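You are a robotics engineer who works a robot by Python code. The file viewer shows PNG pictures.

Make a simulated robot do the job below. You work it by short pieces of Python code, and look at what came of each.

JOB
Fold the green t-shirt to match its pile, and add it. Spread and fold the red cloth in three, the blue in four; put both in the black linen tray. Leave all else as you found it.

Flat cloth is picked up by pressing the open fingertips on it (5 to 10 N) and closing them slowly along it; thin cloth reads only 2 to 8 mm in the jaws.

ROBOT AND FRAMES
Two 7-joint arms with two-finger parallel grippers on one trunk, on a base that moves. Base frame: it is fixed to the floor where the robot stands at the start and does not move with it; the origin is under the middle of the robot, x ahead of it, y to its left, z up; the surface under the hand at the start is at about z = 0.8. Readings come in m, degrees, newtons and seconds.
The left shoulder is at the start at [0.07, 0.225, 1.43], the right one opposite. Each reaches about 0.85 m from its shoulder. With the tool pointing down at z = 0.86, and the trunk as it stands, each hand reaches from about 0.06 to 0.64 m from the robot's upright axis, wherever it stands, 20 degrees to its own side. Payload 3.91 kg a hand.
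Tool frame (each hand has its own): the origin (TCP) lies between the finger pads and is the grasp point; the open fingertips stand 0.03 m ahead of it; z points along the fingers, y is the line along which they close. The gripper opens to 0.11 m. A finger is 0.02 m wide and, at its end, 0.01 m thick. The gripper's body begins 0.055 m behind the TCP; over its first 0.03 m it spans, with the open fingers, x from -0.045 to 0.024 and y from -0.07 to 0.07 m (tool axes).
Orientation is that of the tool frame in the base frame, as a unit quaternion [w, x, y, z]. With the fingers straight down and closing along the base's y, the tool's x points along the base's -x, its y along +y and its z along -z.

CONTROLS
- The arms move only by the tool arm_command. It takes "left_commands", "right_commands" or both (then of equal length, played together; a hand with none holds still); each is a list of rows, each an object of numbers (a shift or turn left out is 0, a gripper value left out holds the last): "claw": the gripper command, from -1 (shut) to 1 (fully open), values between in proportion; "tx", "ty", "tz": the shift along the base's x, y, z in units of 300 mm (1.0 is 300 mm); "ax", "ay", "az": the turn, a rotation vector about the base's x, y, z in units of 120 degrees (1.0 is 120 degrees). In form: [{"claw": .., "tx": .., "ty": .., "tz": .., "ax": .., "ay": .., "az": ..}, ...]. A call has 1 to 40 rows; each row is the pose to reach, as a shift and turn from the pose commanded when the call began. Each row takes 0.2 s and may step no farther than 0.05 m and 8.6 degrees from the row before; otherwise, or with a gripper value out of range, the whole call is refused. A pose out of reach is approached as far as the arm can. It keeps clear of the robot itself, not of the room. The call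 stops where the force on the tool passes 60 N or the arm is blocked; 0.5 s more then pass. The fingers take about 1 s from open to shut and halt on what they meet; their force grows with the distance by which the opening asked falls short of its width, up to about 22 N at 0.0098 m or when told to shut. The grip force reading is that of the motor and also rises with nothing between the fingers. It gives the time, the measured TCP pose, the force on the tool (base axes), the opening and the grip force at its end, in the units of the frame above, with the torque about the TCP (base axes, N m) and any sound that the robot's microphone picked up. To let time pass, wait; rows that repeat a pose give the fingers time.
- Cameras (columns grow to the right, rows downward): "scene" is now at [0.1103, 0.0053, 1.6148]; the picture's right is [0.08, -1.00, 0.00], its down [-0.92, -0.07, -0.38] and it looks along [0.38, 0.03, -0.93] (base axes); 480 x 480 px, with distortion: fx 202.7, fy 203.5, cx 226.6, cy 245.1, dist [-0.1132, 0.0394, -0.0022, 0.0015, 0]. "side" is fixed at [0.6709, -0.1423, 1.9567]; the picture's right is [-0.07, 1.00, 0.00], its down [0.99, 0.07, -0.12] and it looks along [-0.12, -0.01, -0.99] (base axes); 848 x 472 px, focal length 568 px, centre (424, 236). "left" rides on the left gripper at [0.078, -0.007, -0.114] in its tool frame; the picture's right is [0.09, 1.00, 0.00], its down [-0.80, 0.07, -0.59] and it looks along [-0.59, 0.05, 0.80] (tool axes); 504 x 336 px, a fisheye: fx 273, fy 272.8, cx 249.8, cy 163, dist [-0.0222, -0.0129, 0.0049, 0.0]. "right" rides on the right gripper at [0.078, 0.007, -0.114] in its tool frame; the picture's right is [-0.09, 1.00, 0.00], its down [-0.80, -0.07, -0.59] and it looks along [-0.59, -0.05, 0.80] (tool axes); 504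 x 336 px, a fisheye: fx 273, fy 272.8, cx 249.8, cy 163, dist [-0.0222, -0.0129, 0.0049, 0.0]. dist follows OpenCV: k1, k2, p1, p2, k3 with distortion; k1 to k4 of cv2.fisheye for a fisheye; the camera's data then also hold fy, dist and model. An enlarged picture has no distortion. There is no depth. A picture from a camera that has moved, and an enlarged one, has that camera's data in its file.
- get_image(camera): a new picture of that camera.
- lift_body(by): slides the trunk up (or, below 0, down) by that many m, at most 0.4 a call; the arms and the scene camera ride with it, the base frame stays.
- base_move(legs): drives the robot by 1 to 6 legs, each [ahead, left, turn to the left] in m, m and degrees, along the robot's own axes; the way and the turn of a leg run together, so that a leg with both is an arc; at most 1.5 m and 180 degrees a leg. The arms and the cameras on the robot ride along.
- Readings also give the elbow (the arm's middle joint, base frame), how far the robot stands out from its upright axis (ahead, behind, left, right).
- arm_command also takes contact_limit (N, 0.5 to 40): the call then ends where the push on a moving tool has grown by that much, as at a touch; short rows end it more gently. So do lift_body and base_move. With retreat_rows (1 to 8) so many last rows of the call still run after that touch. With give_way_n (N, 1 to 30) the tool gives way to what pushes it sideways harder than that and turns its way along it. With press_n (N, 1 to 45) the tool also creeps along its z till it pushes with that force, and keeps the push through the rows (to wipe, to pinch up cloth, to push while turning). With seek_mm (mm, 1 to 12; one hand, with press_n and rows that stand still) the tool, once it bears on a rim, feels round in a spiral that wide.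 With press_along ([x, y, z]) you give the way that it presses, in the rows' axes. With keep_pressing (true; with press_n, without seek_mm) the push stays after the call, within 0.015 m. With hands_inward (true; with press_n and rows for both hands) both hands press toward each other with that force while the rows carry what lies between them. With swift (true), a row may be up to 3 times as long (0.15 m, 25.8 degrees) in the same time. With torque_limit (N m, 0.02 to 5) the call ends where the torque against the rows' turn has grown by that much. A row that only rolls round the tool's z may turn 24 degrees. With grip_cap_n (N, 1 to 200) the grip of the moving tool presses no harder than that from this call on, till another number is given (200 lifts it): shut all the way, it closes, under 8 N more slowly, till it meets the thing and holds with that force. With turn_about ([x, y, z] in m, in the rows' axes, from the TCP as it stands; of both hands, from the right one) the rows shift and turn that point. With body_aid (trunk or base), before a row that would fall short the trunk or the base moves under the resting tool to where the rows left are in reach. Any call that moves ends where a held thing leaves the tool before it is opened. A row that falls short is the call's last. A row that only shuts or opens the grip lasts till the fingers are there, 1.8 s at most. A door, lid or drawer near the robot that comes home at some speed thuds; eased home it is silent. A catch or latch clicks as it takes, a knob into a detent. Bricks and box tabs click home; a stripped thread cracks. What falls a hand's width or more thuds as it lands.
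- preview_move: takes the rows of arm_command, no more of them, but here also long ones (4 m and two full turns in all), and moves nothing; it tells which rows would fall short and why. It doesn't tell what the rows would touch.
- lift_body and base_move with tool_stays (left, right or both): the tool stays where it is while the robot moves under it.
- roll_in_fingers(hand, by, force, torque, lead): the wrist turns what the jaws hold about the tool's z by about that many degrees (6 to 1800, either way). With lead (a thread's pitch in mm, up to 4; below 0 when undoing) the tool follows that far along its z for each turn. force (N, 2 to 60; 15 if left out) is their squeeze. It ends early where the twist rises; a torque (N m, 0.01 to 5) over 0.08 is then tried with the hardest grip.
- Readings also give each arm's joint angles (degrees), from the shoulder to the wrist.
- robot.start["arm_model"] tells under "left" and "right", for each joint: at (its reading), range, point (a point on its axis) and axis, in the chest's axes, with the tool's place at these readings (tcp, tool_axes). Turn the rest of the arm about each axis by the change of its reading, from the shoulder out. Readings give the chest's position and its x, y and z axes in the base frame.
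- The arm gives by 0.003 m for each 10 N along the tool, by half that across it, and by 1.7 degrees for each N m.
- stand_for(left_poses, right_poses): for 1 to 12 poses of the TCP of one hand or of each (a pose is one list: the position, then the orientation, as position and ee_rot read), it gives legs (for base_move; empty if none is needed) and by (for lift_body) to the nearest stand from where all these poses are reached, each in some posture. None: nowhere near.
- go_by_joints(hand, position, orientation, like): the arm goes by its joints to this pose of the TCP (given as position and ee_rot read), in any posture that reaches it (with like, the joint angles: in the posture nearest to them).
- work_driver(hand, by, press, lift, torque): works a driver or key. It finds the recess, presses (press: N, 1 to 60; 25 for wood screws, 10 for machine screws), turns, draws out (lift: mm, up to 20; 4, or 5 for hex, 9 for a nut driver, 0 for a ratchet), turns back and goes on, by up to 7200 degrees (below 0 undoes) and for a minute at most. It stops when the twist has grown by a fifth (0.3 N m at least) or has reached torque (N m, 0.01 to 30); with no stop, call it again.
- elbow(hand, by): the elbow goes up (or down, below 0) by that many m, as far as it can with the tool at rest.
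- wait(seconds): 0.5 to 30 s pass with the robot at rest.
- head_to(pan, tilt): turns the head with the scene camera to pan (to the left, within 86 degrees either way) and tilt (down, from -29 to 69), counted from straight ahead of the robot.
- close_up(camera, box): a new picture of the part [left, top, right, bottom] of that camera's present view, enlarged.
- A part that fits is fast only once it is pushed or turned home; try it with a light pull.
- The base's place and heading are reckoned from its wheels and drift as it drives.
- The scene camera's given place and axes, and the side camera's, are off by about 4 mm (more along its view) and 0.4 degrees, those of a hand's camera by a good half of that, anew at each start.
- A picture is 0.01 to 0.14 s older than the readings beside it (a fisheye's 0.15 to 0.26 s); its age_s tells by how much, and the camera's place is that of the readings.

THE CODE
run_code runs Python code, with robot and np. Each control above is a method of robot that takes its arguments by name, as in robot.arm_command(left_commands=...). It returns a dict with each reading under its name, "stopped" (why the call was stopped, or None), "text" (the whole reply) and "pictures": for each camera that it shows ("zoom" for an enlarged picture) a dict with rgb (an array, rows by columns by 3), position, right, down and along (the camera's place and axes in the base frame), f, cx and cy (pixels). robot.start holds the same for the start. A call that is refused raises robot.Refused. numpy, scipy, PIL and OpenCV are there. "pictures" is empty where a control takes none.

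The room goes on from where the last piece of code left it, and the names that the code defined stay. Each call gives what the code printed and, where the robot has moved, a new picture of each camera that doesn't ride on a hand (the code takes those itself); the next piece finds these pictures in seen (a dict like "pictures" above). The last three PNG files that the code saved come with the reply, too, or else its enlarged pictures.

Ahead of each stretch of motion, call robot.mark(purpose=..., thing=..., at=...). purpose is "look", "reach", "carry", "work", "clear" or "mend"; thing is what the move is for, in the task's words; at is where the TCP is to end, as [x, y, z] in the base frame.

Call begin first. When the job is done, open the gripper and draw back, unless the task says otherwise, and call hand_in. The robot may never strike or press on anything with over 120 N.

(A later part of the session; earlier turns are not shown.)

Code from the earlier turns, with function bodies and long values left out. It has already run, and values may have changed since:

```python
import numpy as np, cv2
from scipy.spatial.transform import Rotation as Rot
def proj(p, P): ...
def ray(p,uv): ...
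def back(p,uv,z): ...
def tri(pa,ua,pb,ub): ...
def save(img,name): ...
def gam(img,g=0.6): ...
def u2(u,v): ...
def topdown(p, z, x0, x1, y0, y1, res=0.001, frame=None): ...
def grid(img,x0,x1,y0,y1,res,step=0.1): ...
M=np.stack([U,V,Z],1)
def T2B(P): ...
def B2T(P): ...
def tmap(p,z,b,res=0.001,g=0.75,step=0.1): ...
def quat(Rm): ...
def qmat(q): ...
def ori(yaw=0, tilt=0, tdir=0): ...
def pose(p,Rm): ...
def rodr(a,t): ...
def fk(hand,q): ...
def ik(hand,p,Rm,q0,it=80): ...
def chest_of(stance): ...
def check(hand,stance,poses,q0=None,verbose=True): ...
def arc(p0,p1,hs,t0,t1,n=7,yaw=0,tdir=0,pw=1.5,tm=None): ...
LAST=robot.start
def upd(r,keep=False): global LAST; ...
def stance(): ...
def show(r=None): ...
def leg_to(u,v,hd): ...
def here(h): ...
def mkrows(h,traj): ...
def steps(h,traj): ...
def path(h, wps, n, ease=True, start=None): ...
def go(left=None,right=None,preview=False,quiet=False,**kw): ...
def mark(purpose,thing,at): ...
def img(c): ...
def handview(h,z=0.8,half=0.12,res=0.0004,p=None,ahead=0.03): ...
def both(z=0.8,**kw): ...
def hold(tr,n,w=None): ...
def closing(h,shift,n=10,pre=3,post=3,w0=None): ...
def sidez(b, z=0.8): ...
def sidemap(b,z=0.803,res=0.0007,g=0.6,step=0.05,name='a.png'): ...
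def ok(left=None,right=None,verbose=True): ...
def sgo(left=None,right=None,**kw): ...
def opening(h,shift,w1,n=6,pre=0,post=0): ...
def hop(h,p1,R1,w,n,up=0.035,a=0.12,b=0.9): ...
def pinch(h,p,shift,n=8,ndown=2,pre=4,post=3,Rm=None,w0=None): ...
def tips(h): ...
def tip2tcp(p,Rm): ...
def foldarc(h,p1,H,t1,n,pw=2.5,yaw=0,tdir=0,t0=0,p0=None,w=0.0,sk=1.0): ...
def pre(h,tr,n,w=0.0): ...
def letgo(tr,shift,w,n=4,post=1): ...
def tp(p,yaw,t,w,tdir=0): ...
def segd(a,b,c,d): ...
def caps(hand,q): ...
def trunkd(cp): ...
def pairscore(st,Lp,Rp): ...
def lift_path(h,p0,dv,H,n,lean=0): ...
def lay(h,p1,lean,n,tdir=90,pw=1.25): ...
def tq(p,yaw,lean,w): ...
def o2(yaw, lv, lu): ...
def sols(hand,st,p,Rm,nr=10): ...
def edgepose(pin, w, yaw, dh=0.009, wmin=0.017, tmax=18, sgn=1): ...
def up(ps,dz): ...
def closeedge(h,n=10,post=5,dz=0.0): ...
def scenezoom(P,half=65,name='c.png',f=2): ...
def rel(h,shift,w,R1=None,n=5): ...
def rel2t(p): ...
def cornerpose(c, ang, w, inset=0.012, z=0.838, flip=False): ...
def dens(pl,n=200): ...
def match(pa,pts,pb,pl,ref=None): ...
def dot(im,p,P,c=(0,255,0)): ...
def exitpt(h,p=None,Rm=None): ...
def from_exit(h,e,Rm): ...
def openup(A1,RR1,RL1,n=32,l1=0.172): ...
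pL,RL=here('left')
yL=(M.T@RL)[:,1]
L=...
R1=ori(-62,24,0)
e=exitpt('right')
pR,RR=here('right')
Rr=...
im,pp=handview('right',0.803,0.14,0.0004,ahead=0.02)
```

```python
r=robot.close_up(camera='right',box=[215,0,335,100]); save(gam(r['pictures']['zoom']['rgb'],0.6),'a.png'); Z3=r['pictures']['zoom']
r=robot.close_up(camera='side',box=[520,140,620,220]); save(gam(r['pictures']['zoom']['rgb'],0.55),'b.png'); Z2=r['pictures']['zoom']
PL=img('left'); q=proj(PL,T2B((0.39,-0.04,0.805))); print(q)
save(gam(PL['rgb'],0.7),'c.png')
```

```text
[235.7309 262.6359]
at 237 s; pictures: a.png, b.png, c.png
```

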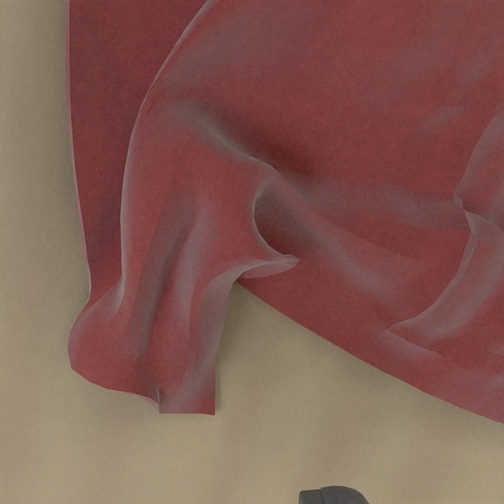

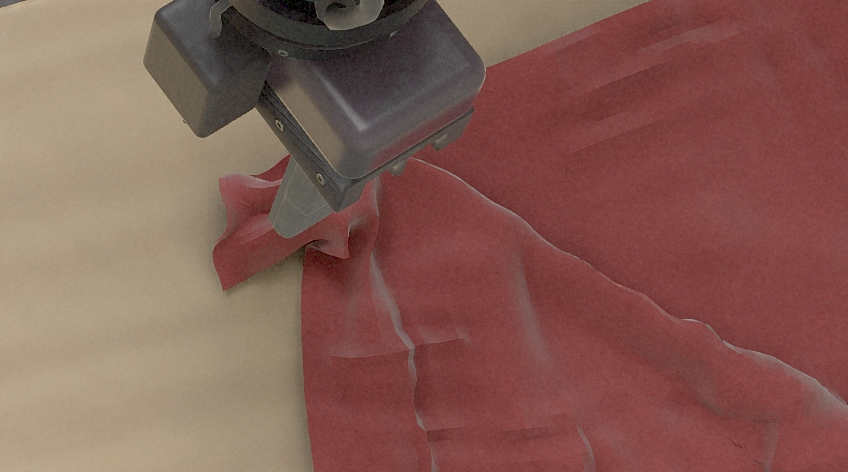

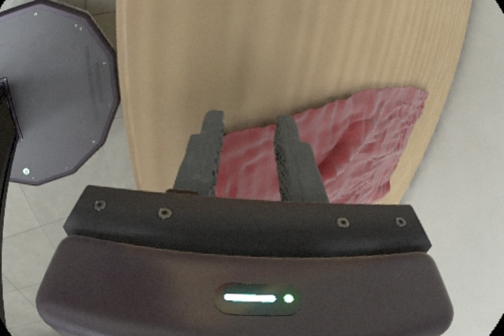

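```python
Y0=-65
tr=path('right',[((0.40,-0.079,0.87),ori(Y0,2,0),0.0),((0.403,-0.077,0.842),ori(Y0),0.0)],7)
st=(np.array([0.403,-0.077,0.837]),ori(Y0),0.0)
stroke=[st]*4+path('right',[((0.385,-0.096,0.837),ori(Y0-25),0.0),((0.344,-0.103,0.837),ori(Y0-65),0.0)],12,start=st)
stroke+=[stroke[-1]]
print(ok(right=tr+stroke))
mark('work','red cloth',stroke[-1][0])
r=sgo(right=tr,quiet=True)
r=sgo(right=stroke,press_n=5)
sidemap((0.3,0.9,-0.18,0.3),z=0.803,res=0.0006,name='a.png')
im,pp=handview('right',0.803,0.12,0.0004,ahead=0.04); save(im,'b.png'); save(gam(pp['rgb'],0.7),'c.png')
```

```text
True
   right off the last row by 0.0053
t 242.3 stopped: None stance [ 0.108  0.052 -0.431  1.415]
  left [0.3401 0.194  0.8731] z [ 0.57 -0.   -0.82] y [0.82 0.   0.57] open 0.0301 gf 0.1 F [ 0.  -2.2 -0.5] q [  32   39 -132  108   68  -61  -30] el [0.3  0.45 1.2 ]
  right [ 0.3444 -0.102   0.8318] z [ 0.01 -0.   -1.  ] y [ 0.77 -0.64  0.01] open 0.0 gf 16.3 F [1.1 0.1 7. ] q [-32  16 -20 106  -6 -71 161] el [ 0.04 -0.25  1.16]
right joints allow a turn about the tool's z of: [60.0, -360.0]
at 242 s; pictures: scene, side, a.png, b.png, c.png
```

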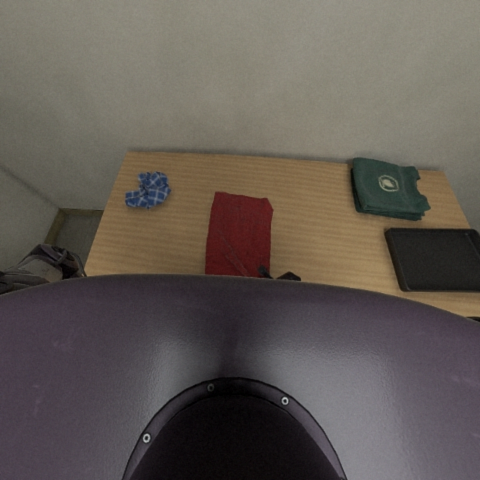

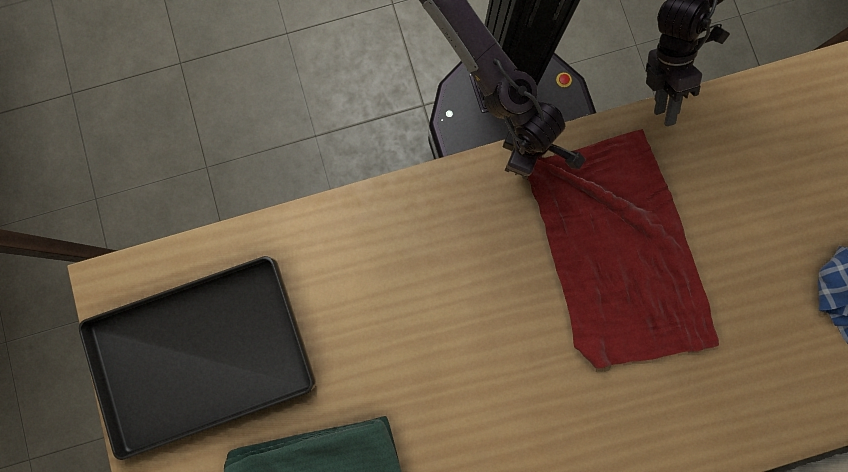

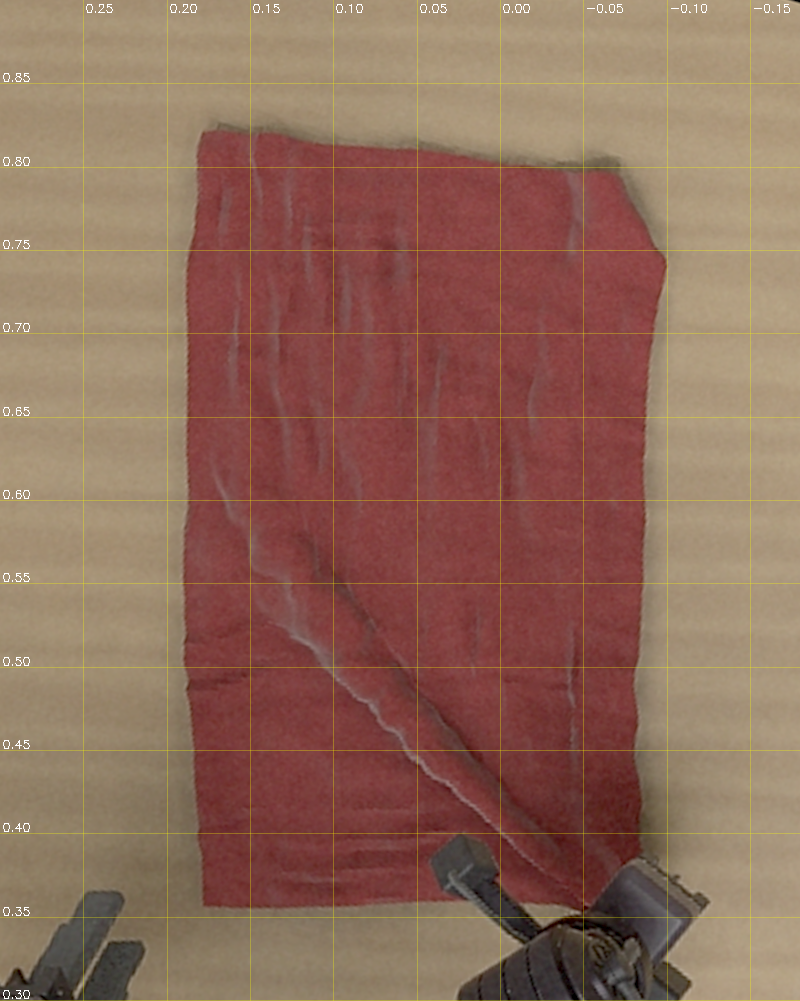

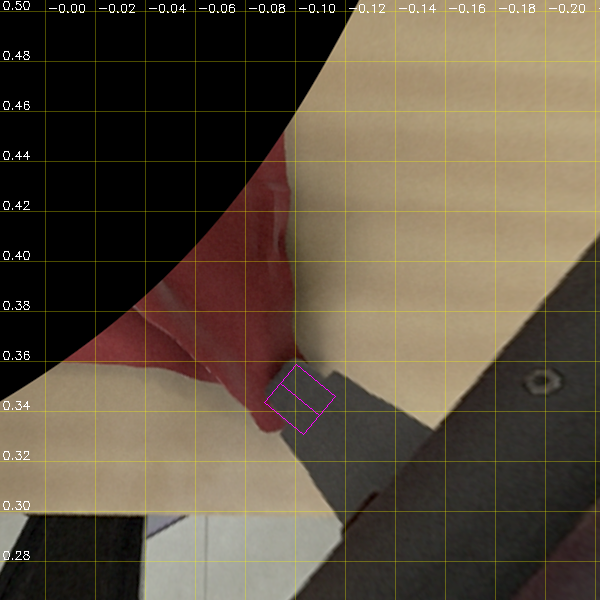

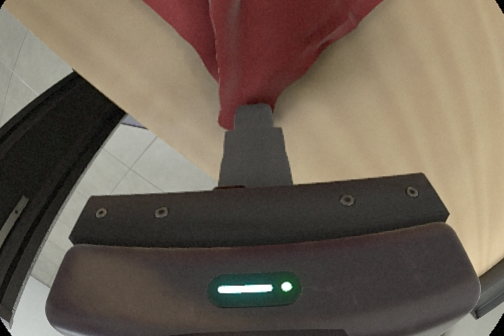

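```python
pR,RR=here('right')
HL=np.array([0.389,0.143,0.868]); HR=np.array([0.378,-0.072,0.868])
Rr=path('right',[(pR+np.array([0,0,0.022]),ori(-128),0.0),(HR,ori(-90),0.04)],9)
L=path('left',[(HL+np.array([-0.01,0.01,0.01]),ori(-90,8,0),0.04),(HL,ori(-90),0.04)],9)
mark('reach','red cloth near corners',HR)
r=sgo(L,Rr)
both(0.802,0.1,0.0003,0.0)
sidemap((0.3,0.9,-0.18,0.3),z=0.803,res=0.0007,name='c.png')
```

```text
t 244.6 stopped: None stance [ 0.108  0.052 -0.431  1.415]
  left [0.3883 0.1421 0.8681] z [ 0.  0. -1.] y [1. 0. 0.] open 0.0399 gf 0.2 F [2.4 0.6 0.7] q [ -8  20 -32 101 -59 -76   4] el [0.16 0.37 1.13]
  right [ 0.378  -0.0723  0.8662] z [-0.01 -0.01 -1.  ] y [ 1.   -0.   -0.01] open 0.0403 gf 0.0 F [ 0.  -0.9 -1.4] q [-25  15 -23 108 -14 -80 131] el [ 0.07 -0.24  1.14]
left joints allow a turn about the tool's z of: [260.0, -270.0]
right joints allow a turn about the tool's z of: [120.0, -360.0]
Traceback (most recent call last):
  File "code99", line 7, in <module>
    both(0.802,0.1,0.0003,0.0)
    ~~~~^^^^^^^^^^^^^^^^^^^^^^
TypeError: both() takes from 0 to 1 positional arguments but 4 were given
at 245 s; pictures: scene, side
```

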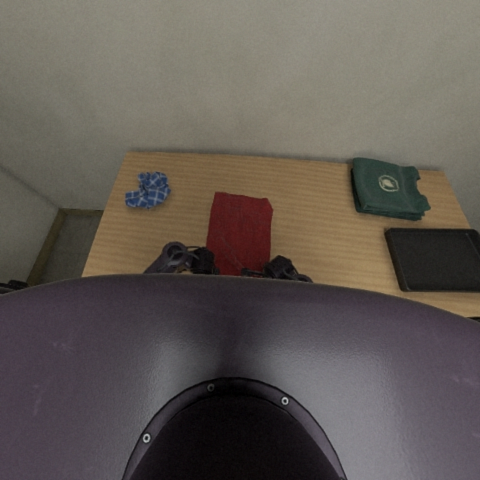

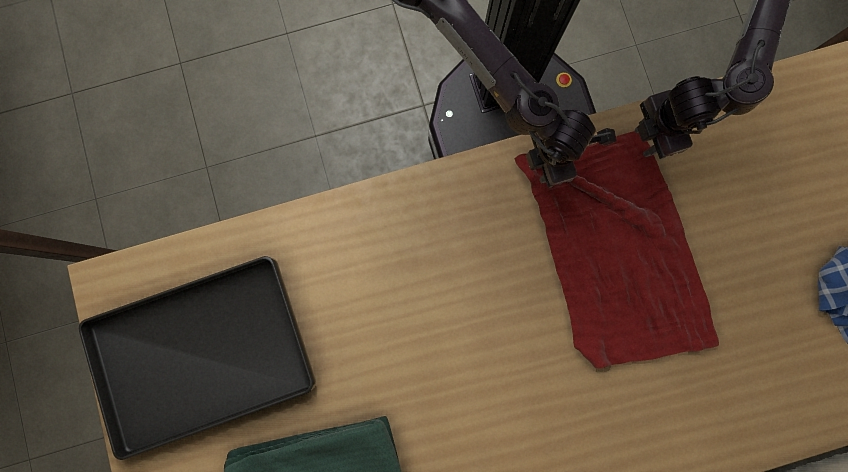

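```python
def two(z=0.802,half=0.1,res=0.0003,ahead=0.0):
    a,pa=handview('left',z,half,res,ahead=ahead); b,pb=handview('right',z,half,res,ahead=ahead)
    save(a,'a.png'); save(b,'b.png'); return pa,pb
pa,pb=two()
r=robot.close_up(camera='right',box=[170,0,350,150]); save(gam(r['pictures']['zoom']['rgb'],0.6),'c.png')
```

```text
at 245 s; pictures: a.png, b.png, c.png
```

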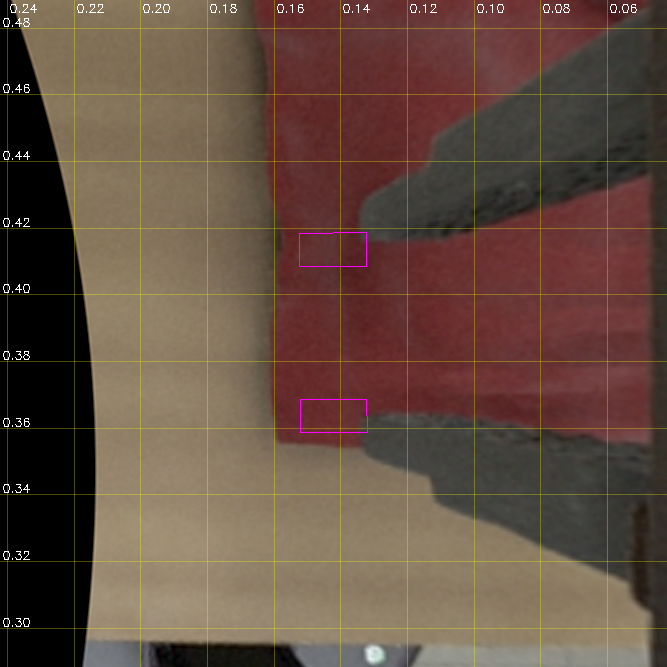

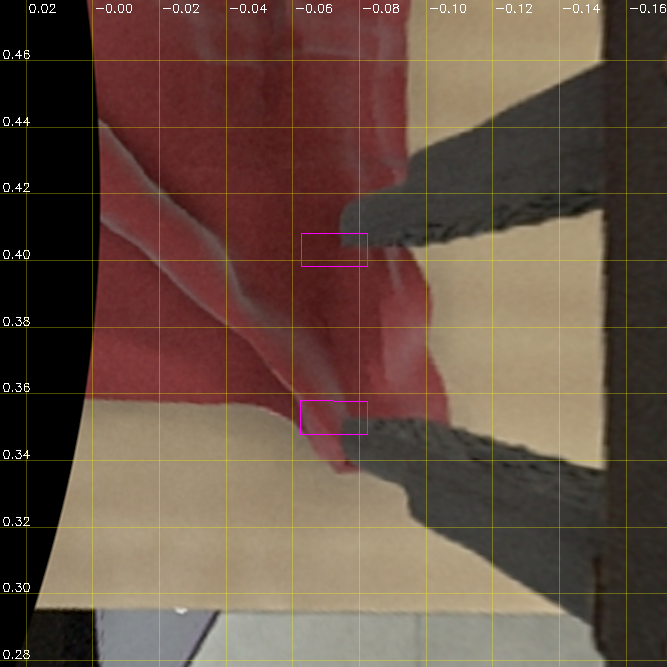

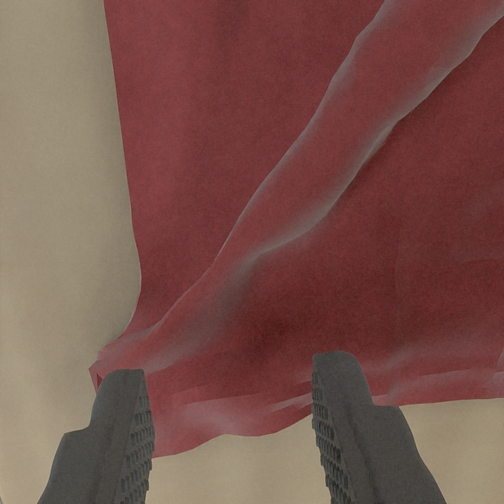

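```python
L=pinch('left',(0.3865,0.142,0.838),(0.005,0,0),n=9,ndown=3,pre=4,post=3)
Rr=pinch('right',(0.375,-0.087,0.838),(0.005,0,0),n=9,ndown=3,pre=4,post=3)
mark('reach','red cloth near corners',(0.38,-0.087,0.832))
r=sgo(L,Rr,press_n=7)
save(np.vstack([gam(img('left')['rgb'],0.7),gam(img('right')['rgb'],0.7)]),'b.png')
sidemap((0.3,0.9,-0.18,0.3),z=0.803,res=0.0007,name='a.png')
```

```text
left off the last row by 0.0064
   right off the last row by 0.0056
t 254.7 stopped: None stance [ 0.108  0.052 -0.431  1.415]
  left [0.391  0.1409 0.8317] z [ 0.01  0.   -1.  ] y [ 1.   -0.    0.01] open 0.0 gf 17.4 F [1.4 1.2 8. ] q [ -2  24 -42  94 -48 -69   1] el [0.18 0.39 1.14]
  right [ 0.3796 -0.0868  0.8324] z [ 0.  0. -1.] y [1.   0.01 0.  ] open 0.0028 gf 9.7 F [-1.2 -2.1  7.1] q [-24  15 -22 102 -14 -74 129] el [ 0.08 -0.24  1.14]
left joints allow a turn about the tool's z of: [260.0, -220.0]
right joints allow a turn about the tool's z of: [110.0, -360.0]
at 255 s; pictures: scene, side, b.png, a.png
```

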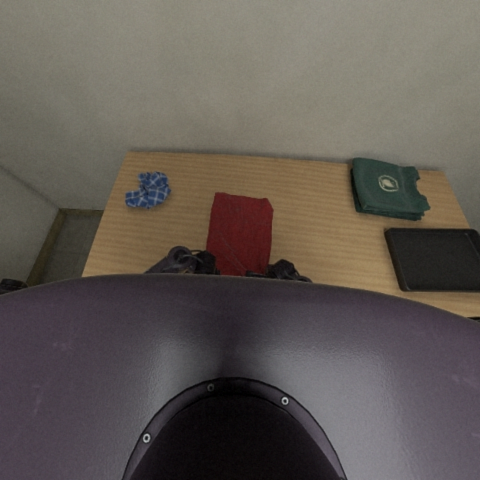

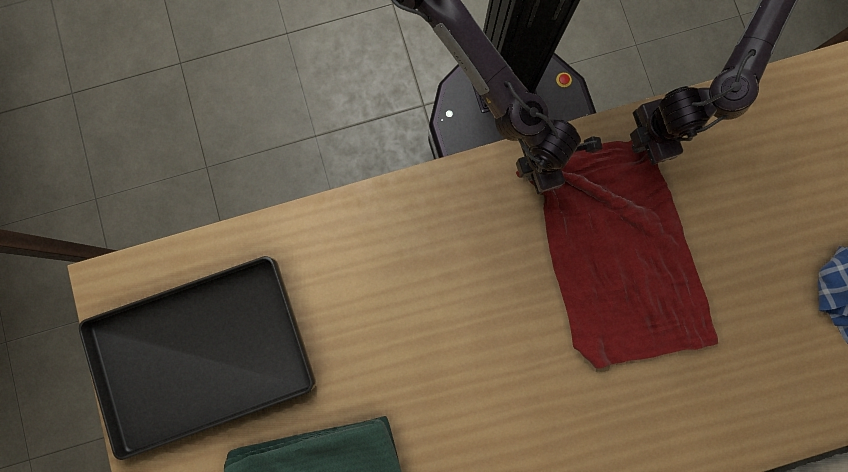

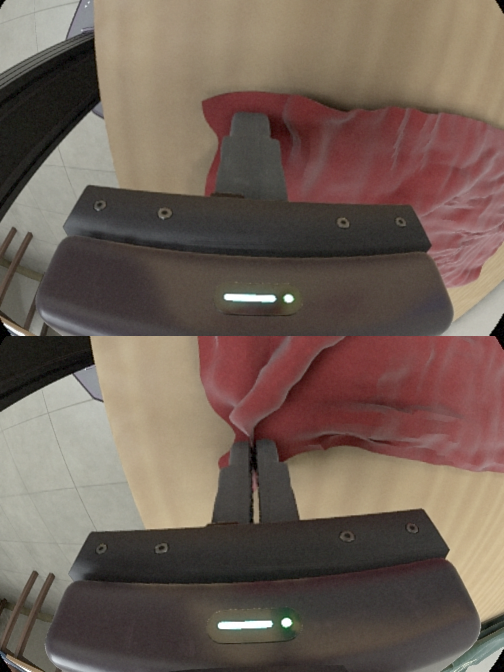

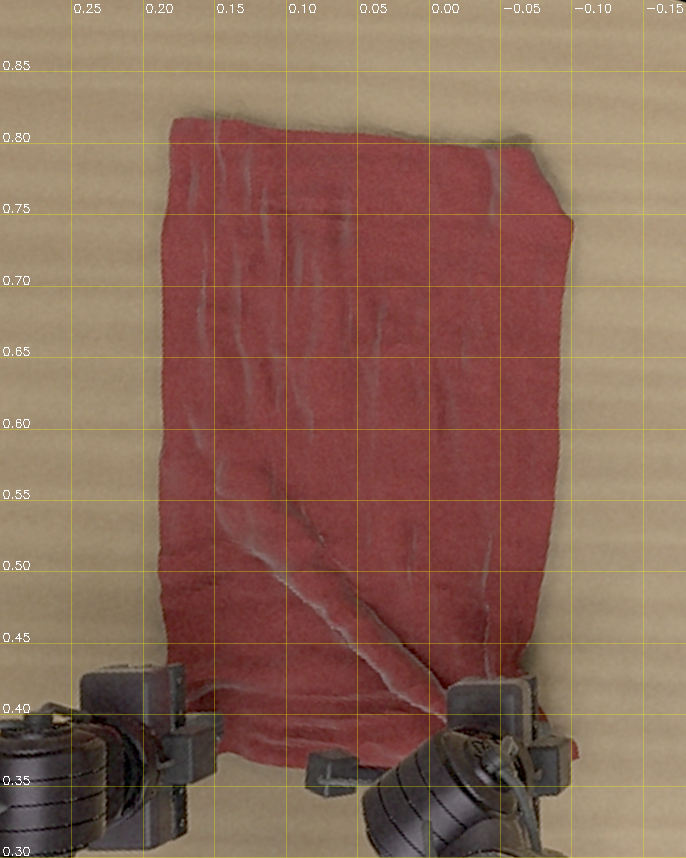

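```python
r=robot.close_up(camera='left',box=[180,60,340,220]); save(gam(r['pictures']['zoom']['rgb'],0.6),'c.png')
r=robot.close_up(camera='right',box=[180,40,340,200]); save(gam(r['pictures']['zoom']['rgb'],0.6),'b.png')
a,pa=handview('left',0.802,0.08,0.0003,ahead=0); save(a,'a.png')
```

```text
at 255 s; pictures: c.png, b.png, a.png
```

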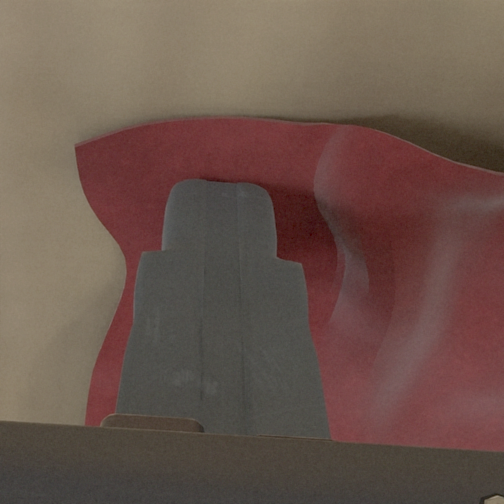

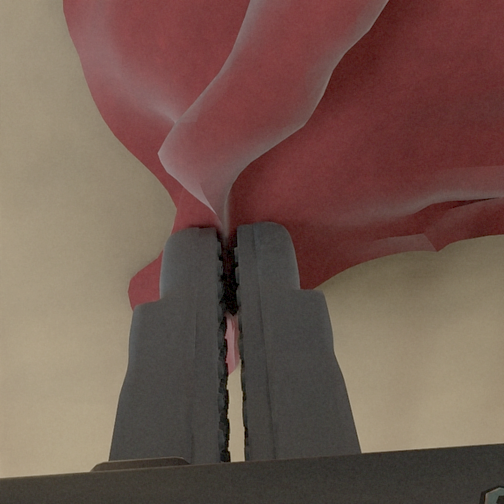

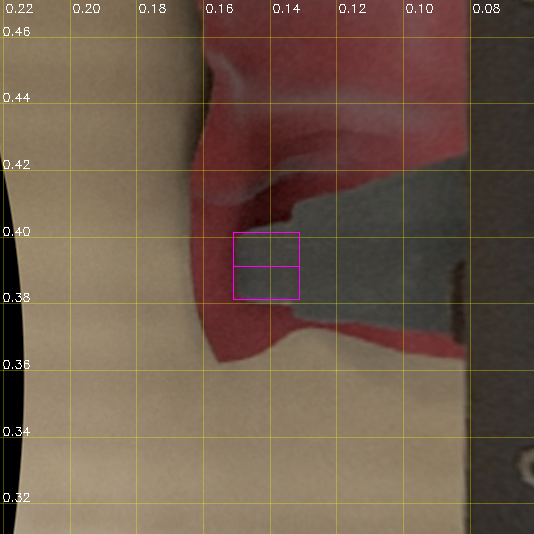

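```python
def tilt_of(h):
    Rt=M.T@qmat(LAST[h+'_ee_rot']); return np.degrees(np.arcsin(Rt[2,1])), np.degrees(np.arcsin(Rt[2,0]))
print(tilt_of('left'),tilt_of('right'), here('left')[0], np.degrees(np.arcsin((M.T@here('left')[1])[2,1])))
z=0.8315
tr=[]
for i in range(1,7):
    f=i/6; w=0.05*f; Rm=ori(-90,2.5*min(1,2*f),0); Rt=M.T@Rm
    near=np.array([0.391-0.02*f,0.141,z-0.03])
    tr.append((near+Rt[:,1]*w/2-0.03*Rt[:,2],Rm,w))
tr+=[tr[-1]]
mark('mend','red cloth near left corner',tr[-1][0])
r=sgo(left=tr,press_n=6)
print(tilt_of('left'))
a,pa=handview('left',0.802,0.08,0.0003,ahead=0); save(a,'a.png'); save(gam(pa['rgb'],0.7),'b.png')
```

```text
(np.float64(0.3473016709468338), np.float64(0.10294179300369129)) (np.float64(0.0), np.float64(0.0)) [0.391  0.1409 0.8317] 0.3473016709468338
   left off the last row by 0.001
t 256.9 stopped: None stance [ 0.108  0.052 -0.431  1.415]
  left [0.3955 0.1409 0.8329] z [ 0.04  0.   -1.  ] y [1.   0.   0.04] open 0.0497 gf 0.1 F [ 3.4 -0.2  6.6] q [ -1  26 -45  95 -44 -68   1] el [0.19 0.4  1.14]
  right [ 0.3797 -0.0869  0.8324] z [ 0.  0. -1.] y [1.   0.01 0.  ] open 0.0028 gf 9.8 F [-1.3 -1.5  6.8] q [-24  15 -22 102 -14 -74 129] el [ 0.08 -0.24  1.14]
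left joints allow a turn about the tool's z of: [260.0, -210.0]
(np.float64(2.319063481648651), np.float64(0.08067296824761376))
at 257 s; pictures: scene, side, a.png, b.png
```

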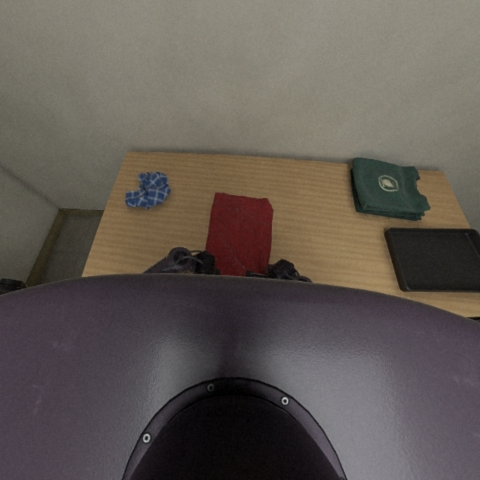

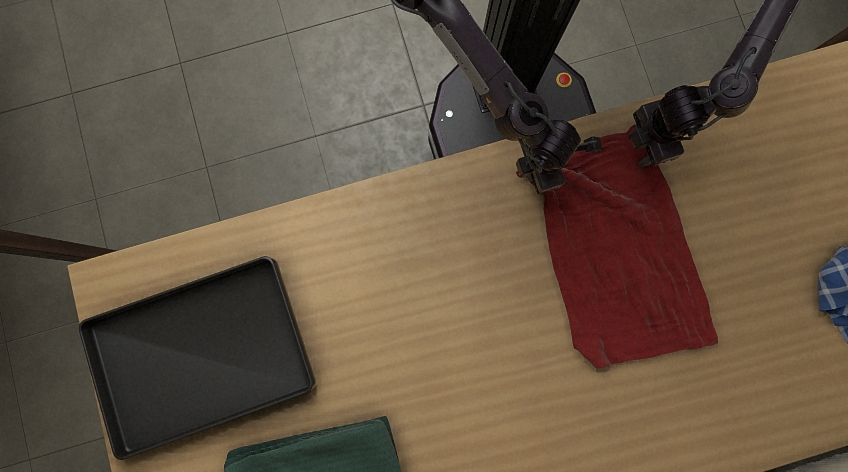

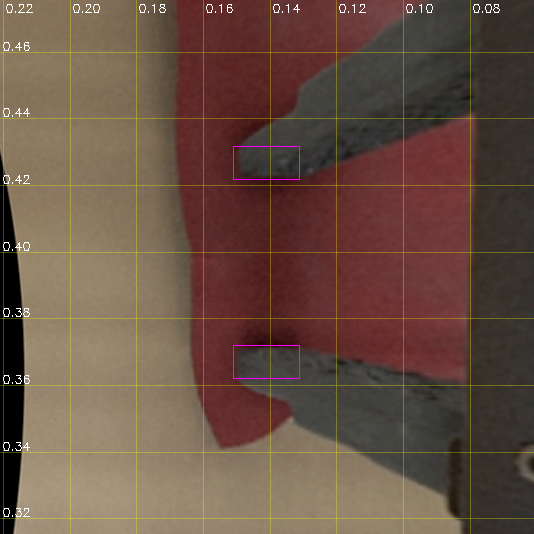

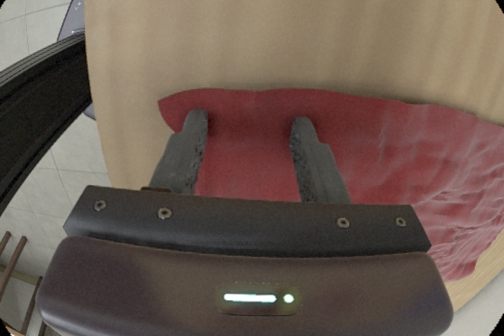

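```python
print([k for k in LAST.keys() if 'left' in k])
p0=here('left')[0]; print(p0, M.T@np.array(LAST['left_torque']) if 'left_torque' in LAST else None)
R1=ori(-90,-0.1,0); p1=np.array([p0[0]+0.0012,p0[1],0.8318])
tr=[(p1,R1,0.05)]*4
mark('mend','red cloth near left corner',p1)
r=sgo(left=tr,press_n=10)
print(tilt_of('left'), [(k,M.T@np.array(r[k])) for k in r if 'torque' in k])
```

```text
['left_position', 'left_ee_rot', 'left_ft_force', 'left_ft_torque', 'left_opening', 'left_gripper_force', 'left_joint angles', 'left_elbow', "left joints allow a turn about the tool's z of", 'trunk travel left (down, up)']
[0.3955 0.1409 0.8329] None
   left off the last row by 0.0002
t 257.9 stopped: None stance [ 0.108  0.052 -0.431  1.415]
  left [0.3967 0.141  0.8317] z [ 0. -0. -1.] y [1. 0. 0.] open 0.0497 gf 0.0 F [ 2.1 -0.7  8. ] q [ -2  23 -41  93 -49 -69   1] el [0.18 0.38 1.13]
  right [ 0.3798 -0.0868  0.8324] z [ 0.  0. -1.] y [1.   0.01 0.  ] open 0.0028 gf 9.9 F [-1.9 -1.4  7.2] q [-24  15 -22 102 -14 -74 129] el [ 0.08 -0.24  1.14]
left joints allow a turn about the tool's z of: [250.0, -210.0]
(np.float64(0.13114689051659537), np.float64(-0.18800795333045214)) [('left_ft_torque', array([-0.1349,  0.3583,  0.07  ])), ('right_ft_torque', array([0.1108, 0.215 , 0.08  ]))]
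at 258 s; pictures: scene, side
```

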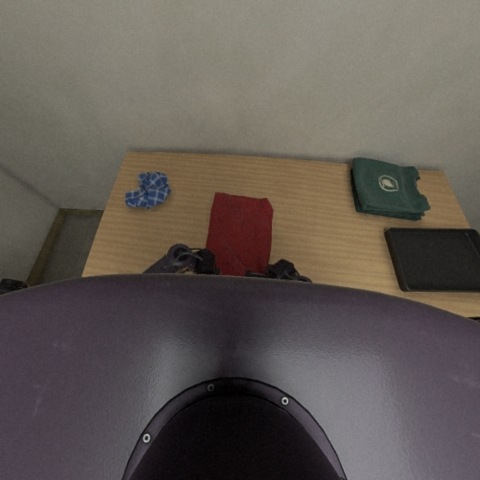

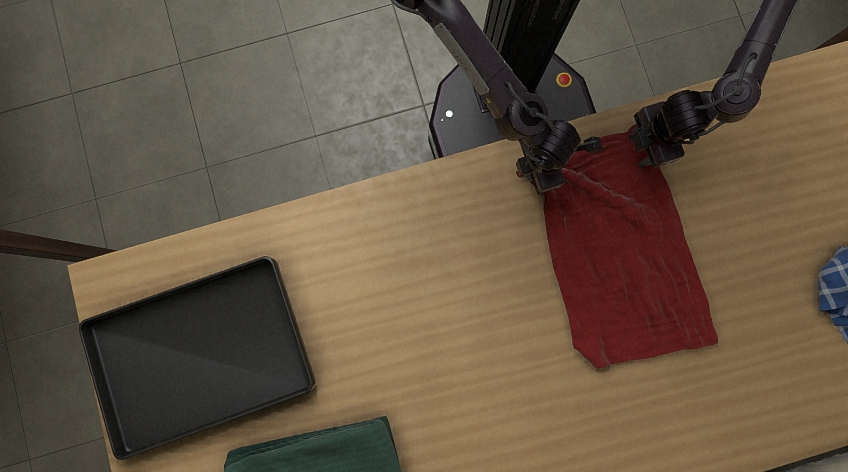

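```python
p0,Rm=here('left'); R1=M@Rot.from_rotvec(np.array([0,1,0])*np.radians(0.35)).as_matrix()@M.T@Rm
print(np.degrees(np.arcsin((M.T@Rm)[2,1])),np.degrees(np.arcsin((M.T@R1)[2,1])))
tr=[(p0,R1,0.05)]*3+[(p0+np.array([0.003,0,0])*i/10,R1,0.05*(1-i/10)) for i in range(1,11)]; tr+=[tr[-1]]*2
r=sgo(left=tr,press_n=10)
print(tilt_of('left'), [(k,M.T@np.array(r[k])) for k in r if 'torque' in k])
a,pa=handview('left',0.802,0.08,0.0003,ahead=0); save(gam(pa['rgb'],0.7),'b.png')
sidemap((0.3,0.9,-0.18,0.3),z=0.803,res=0.0007,name='a.png')
```

```text
0.13114689051659537 -0.21885282907364229
   left off the last row by 0.0013
t 267.9 stopped: None stance [ 0.108  0.052 -0.431  1.415]
  left [0.3984 0.1406 0.8316] z [-0.01  0.   -1.  ] y [ 1.   -0.01 -0.01] open 0.0066 gf 4.6 F [-0.9 -0.1 10.3] q [ -2  22 -40  92 -51 -69   1] el [0.19 0.38 1.13]
  right [ 0.3796 -0.0869  0.8324] z [ 0.  0. -1.] y [1.   0.01 0.  ] open 0.0028 gf 9.9 F [-0.9 -1.6  6.3] q [-24  15 -22 102 -14 -74 129] el [ 0.08 -0.24  1.14]
left joints allow a turn about the tool's z of: [250.0, -220.0]
(np.float64(-0.5727529994886141), np.float64(0.01765108951539842)) [('left_ft_torque', array([-0.1336,  0.1875,  0.    ])), ('right_ft_torque', array([0.1158, 0.1706, 0.09  ]))]
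at 268 s; pictures: scene, side, b.png, a.png
```

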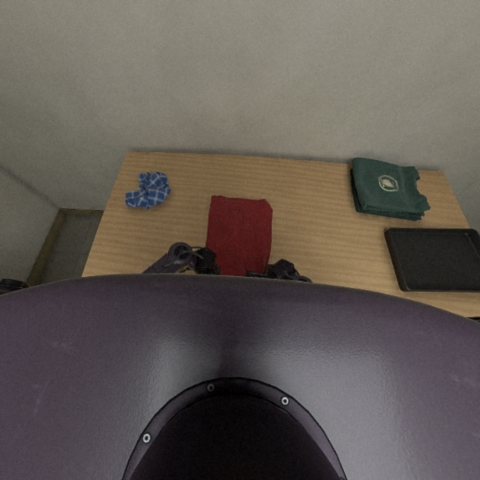

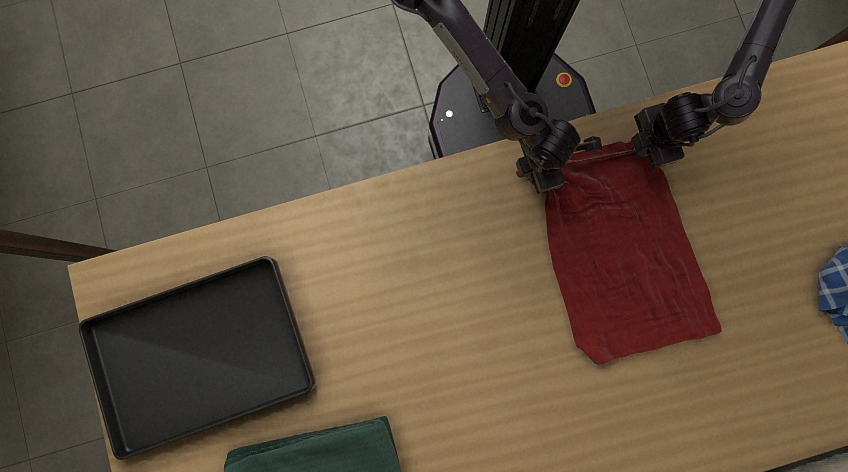

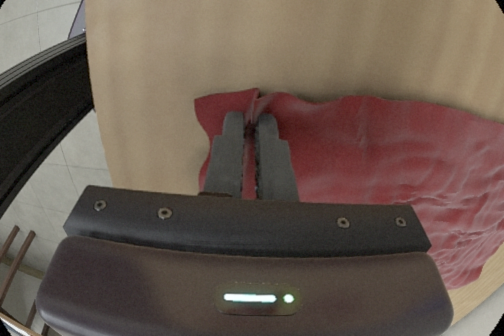

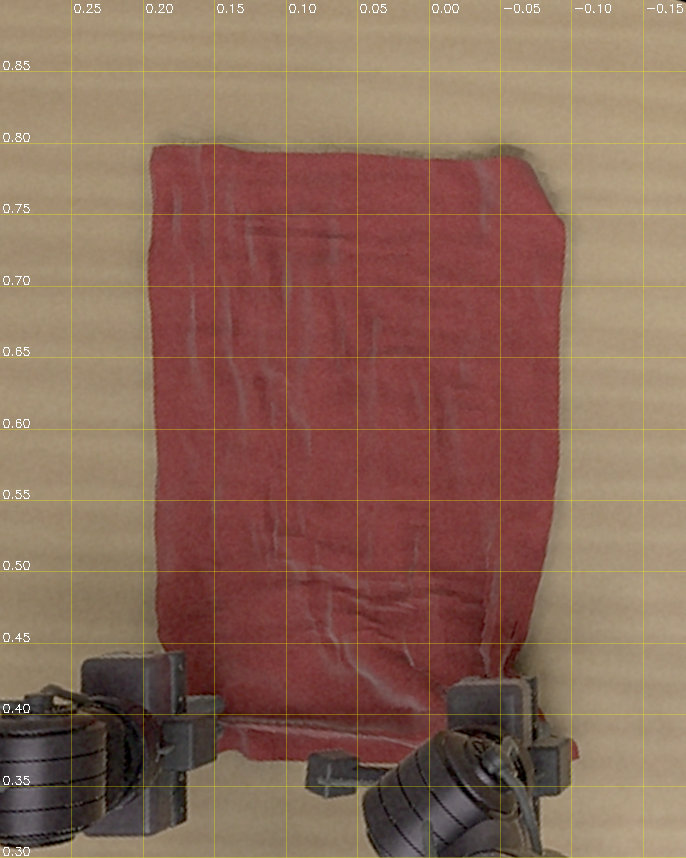

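```python
L=foldarc('left',(0.560,0.147,0.817),0.058,14,16,pw=2.0,yaw=-90,tdir=180)
Rr=foldarc('right',(0.566,-0.087,0.817),0.064,14,16,pw=2.0,yaw=-90,tdir=180)
L=[(L[0][0]*0+here('left')[0]+np.array([0,0,0.003]),ori(-90),0.0)]*1+L; Rr=[(here('right')[0]+np.array([0,0,0.003]),ori(-90),0.0)]*1+Rr
mark('work','red cloth',Rr[-1][0])
r=sgo(L,Rr)
sidemap((0.35,0.85,-0.18,0.3),z=0.805,res=0.0007,name='a.png')
save(np.vstack([gam(img('left')['rgb'],0.7),gam(img('right')['rgb'],0.7)]),'b.png')
```

```text
left off the last row by 0.0037
t 271.8 stopped: None stance [ 0.108  0.052 -0.431  1.415]
  left [0.5687 0.1479 0.8428] z [-0.23 -0.   -0.97] y [ 0.97  0.   -0.23] open 0.0024 gf 22.1 F [ 2.8 -0.9  1.8] q [ 24  -1 -12  49 -56 -82 -23] el [0.32 0.26 1.15]
  right [ 0.5735 -0.0871  0.8437] z [-0.25 -0.01 -0.97] y [ 0.97 -0.01 -0.25] open 0.0028 gf 9.7 F [ 1.5 -0.2 -0.1] q [ 16  -4  -7  60 -15 -90 113] el [ 0.28 -0.15  1.13]
left joints allow a turn about the tool's z of: [240.0, -150.0]
right joints allow a turn about the tool's z of: [100.0, -360.0]
at 272 s; pictures: scene, side, a.png, b.png
```

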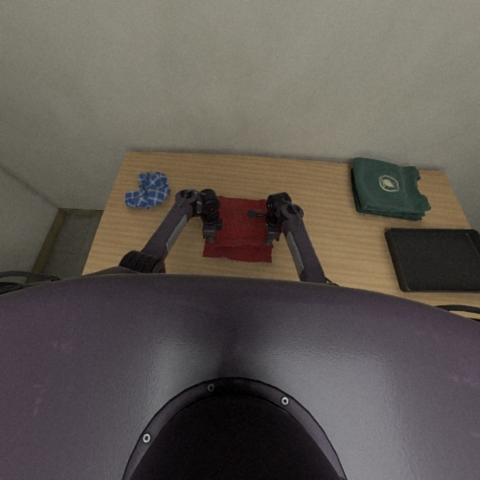

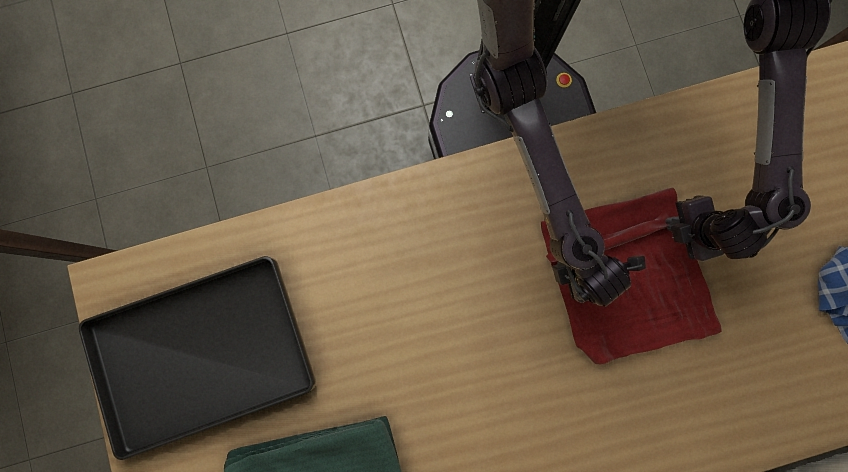

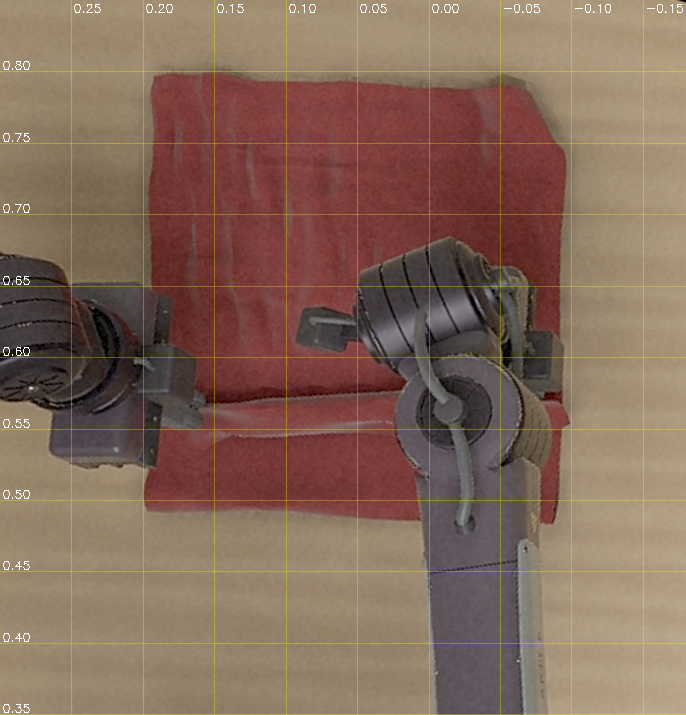

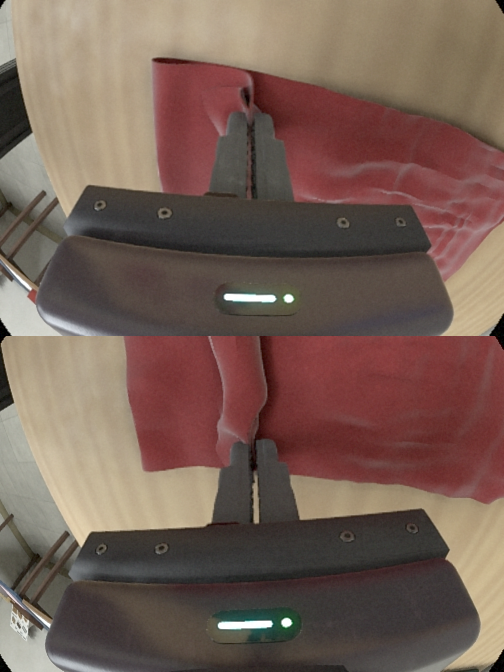

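```python
def fingerpose(face,w,yaw,lean,tdir,sgn):
    # face: tip edge of one pad (table frame); sgn=+1: the TCP lies toward +y of it
    Rm=ori(yaw,lean,tdir); Rt=M.T@Rm
    return (np.array(face,float)+sgn*Rt[:,1]*w/2-0.03*Rt[:,2],Rm,w)
def brush(h,d,lean0,tdir,yaw,sgn,zb,far=0.085,w=0.045,n0=4,n1=8):
    t0=tips(h); d=np.array(d,float); out=[]
    for i in range(1,n0+1):
        f=i/n0; q=t0.copy(); q[2]=t0[2]+(zb-t0[2])*f**2
        out.append(fingerpose(q,0.004+(w-0.004)*f,yaw,lean0*(1-f)**1.3,tdir,sgn))
    out.append(out[-1])
    for i in range(1,n1+1):
        f=i/n1; q=t0+d*far*f; q[2]=zb+0.012*max(0,(f-0.75)/0.25)**2
        out.append(fingerpose(q,w,yaw,0,tdir,sgn))
    q=t0+d*(far+0.012); q[2]=zb+0.035; out.append(fingerpose(q,w,yaw,0,tdir,sgn))
    return out
L=brush('left',(1,0,0),14,180,-90,1,0.808); Rr=brush('right',(1,0,0),14,180,-90,1,0.808,far=0.075)
print(L[-1][0],Rr[-1][0])
mark('work','red cloth',Rr[-1][0])
r=sgo(L,Rr)
sidemap((0.35,0.85,-0.18,0.3),z=0.805,res=0.0007,name='a.png')
save(np.vstack([gam(img('left')['rgb'],0.7),gam(img('right')['rgb'],0.7)]),'b.png')
```

```text
[0.6813 0.1478 0.873 ] [ 0.6755 -0.087   0.873 ]
   right off the last row by 0.0037
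t 275.9 stopped: None stance [ 0.108  0.052 -0.431  1.415]
  left [0.6809 0.1481 0.8735] z [-0.01  0.   -1.  ] y [ 1.    0.   -0.01] open 0.0451 gf 0.1 F [ 0.6 -0.9 -0.4] q [ 39   0 -24  37 -43 -68 -30] el [0.38 0.27 1.19]
  right [ 0.6762 -0.0868  0.8694] z [-0.01 -0.   -1.  ] y [ 1.   -0.01 -0.01] open 0.0451 gf 0.0 F [ 0.3 -0.5 -0.8] q [ 28  -2 -10  50 -15 -78 115] el [ 0.34 -0.16  1.16]
left joints allow a turn about the tool's z of: [230.0, -140.0]
right joints allow a turn about the tool's z of: [90.0, -360.0]
at 276 s; pictures: scene, side, a.png, b.png
```

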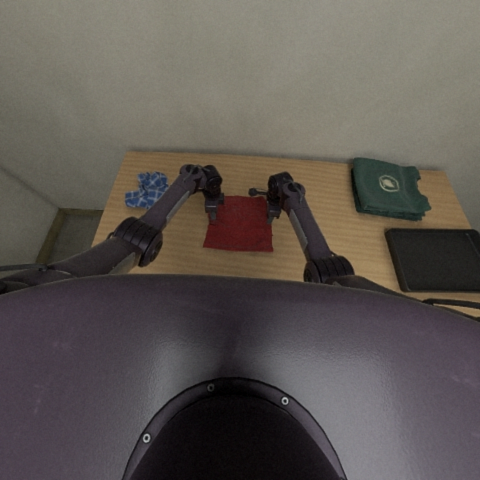

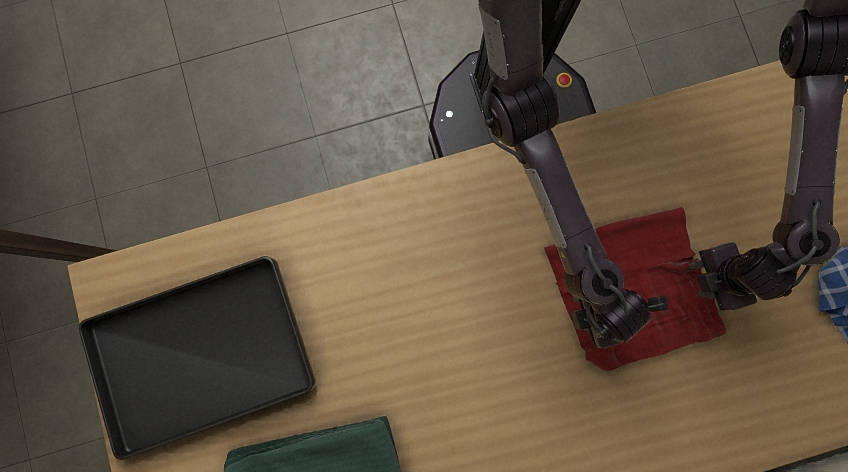

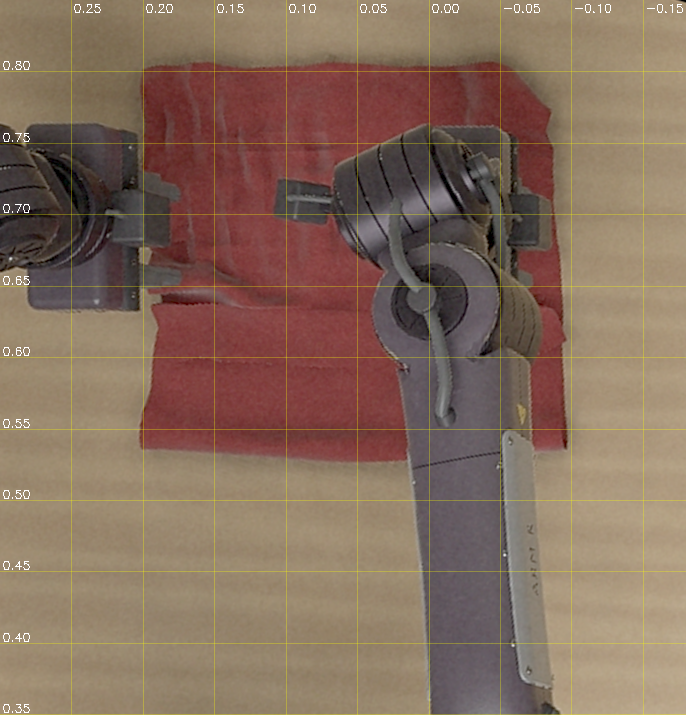

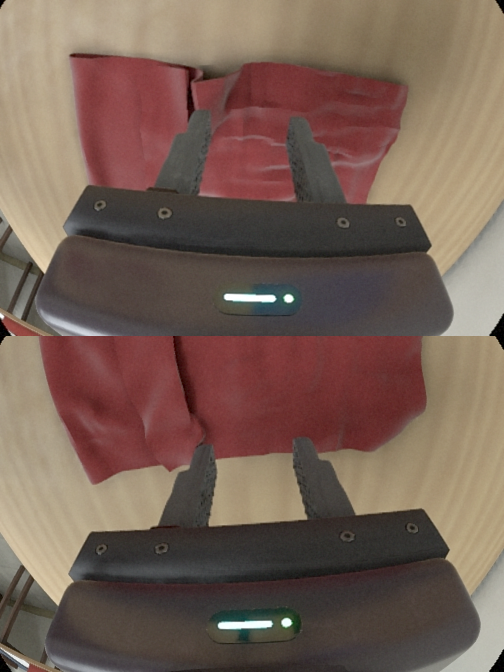

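```python
r=robot.close_up(camera='left',box=[55,25,275,165]); save(gam(r['pictures']['zoom']['rgb'],0.6),'a.png')
r=robot.close_up(camera='right',box=[30,0,250,160]); save(gam(r['pictures']['zoom']['rgb'],0.6),'b.png')
r=robot.close_up(camera='side',box=[535,195,745,380]); save(gam(r['pictures']['zoom']['rgb'],0.55),'c.png')
```

```text
at 276 s; pictures: a.png, b.png, c.png
```

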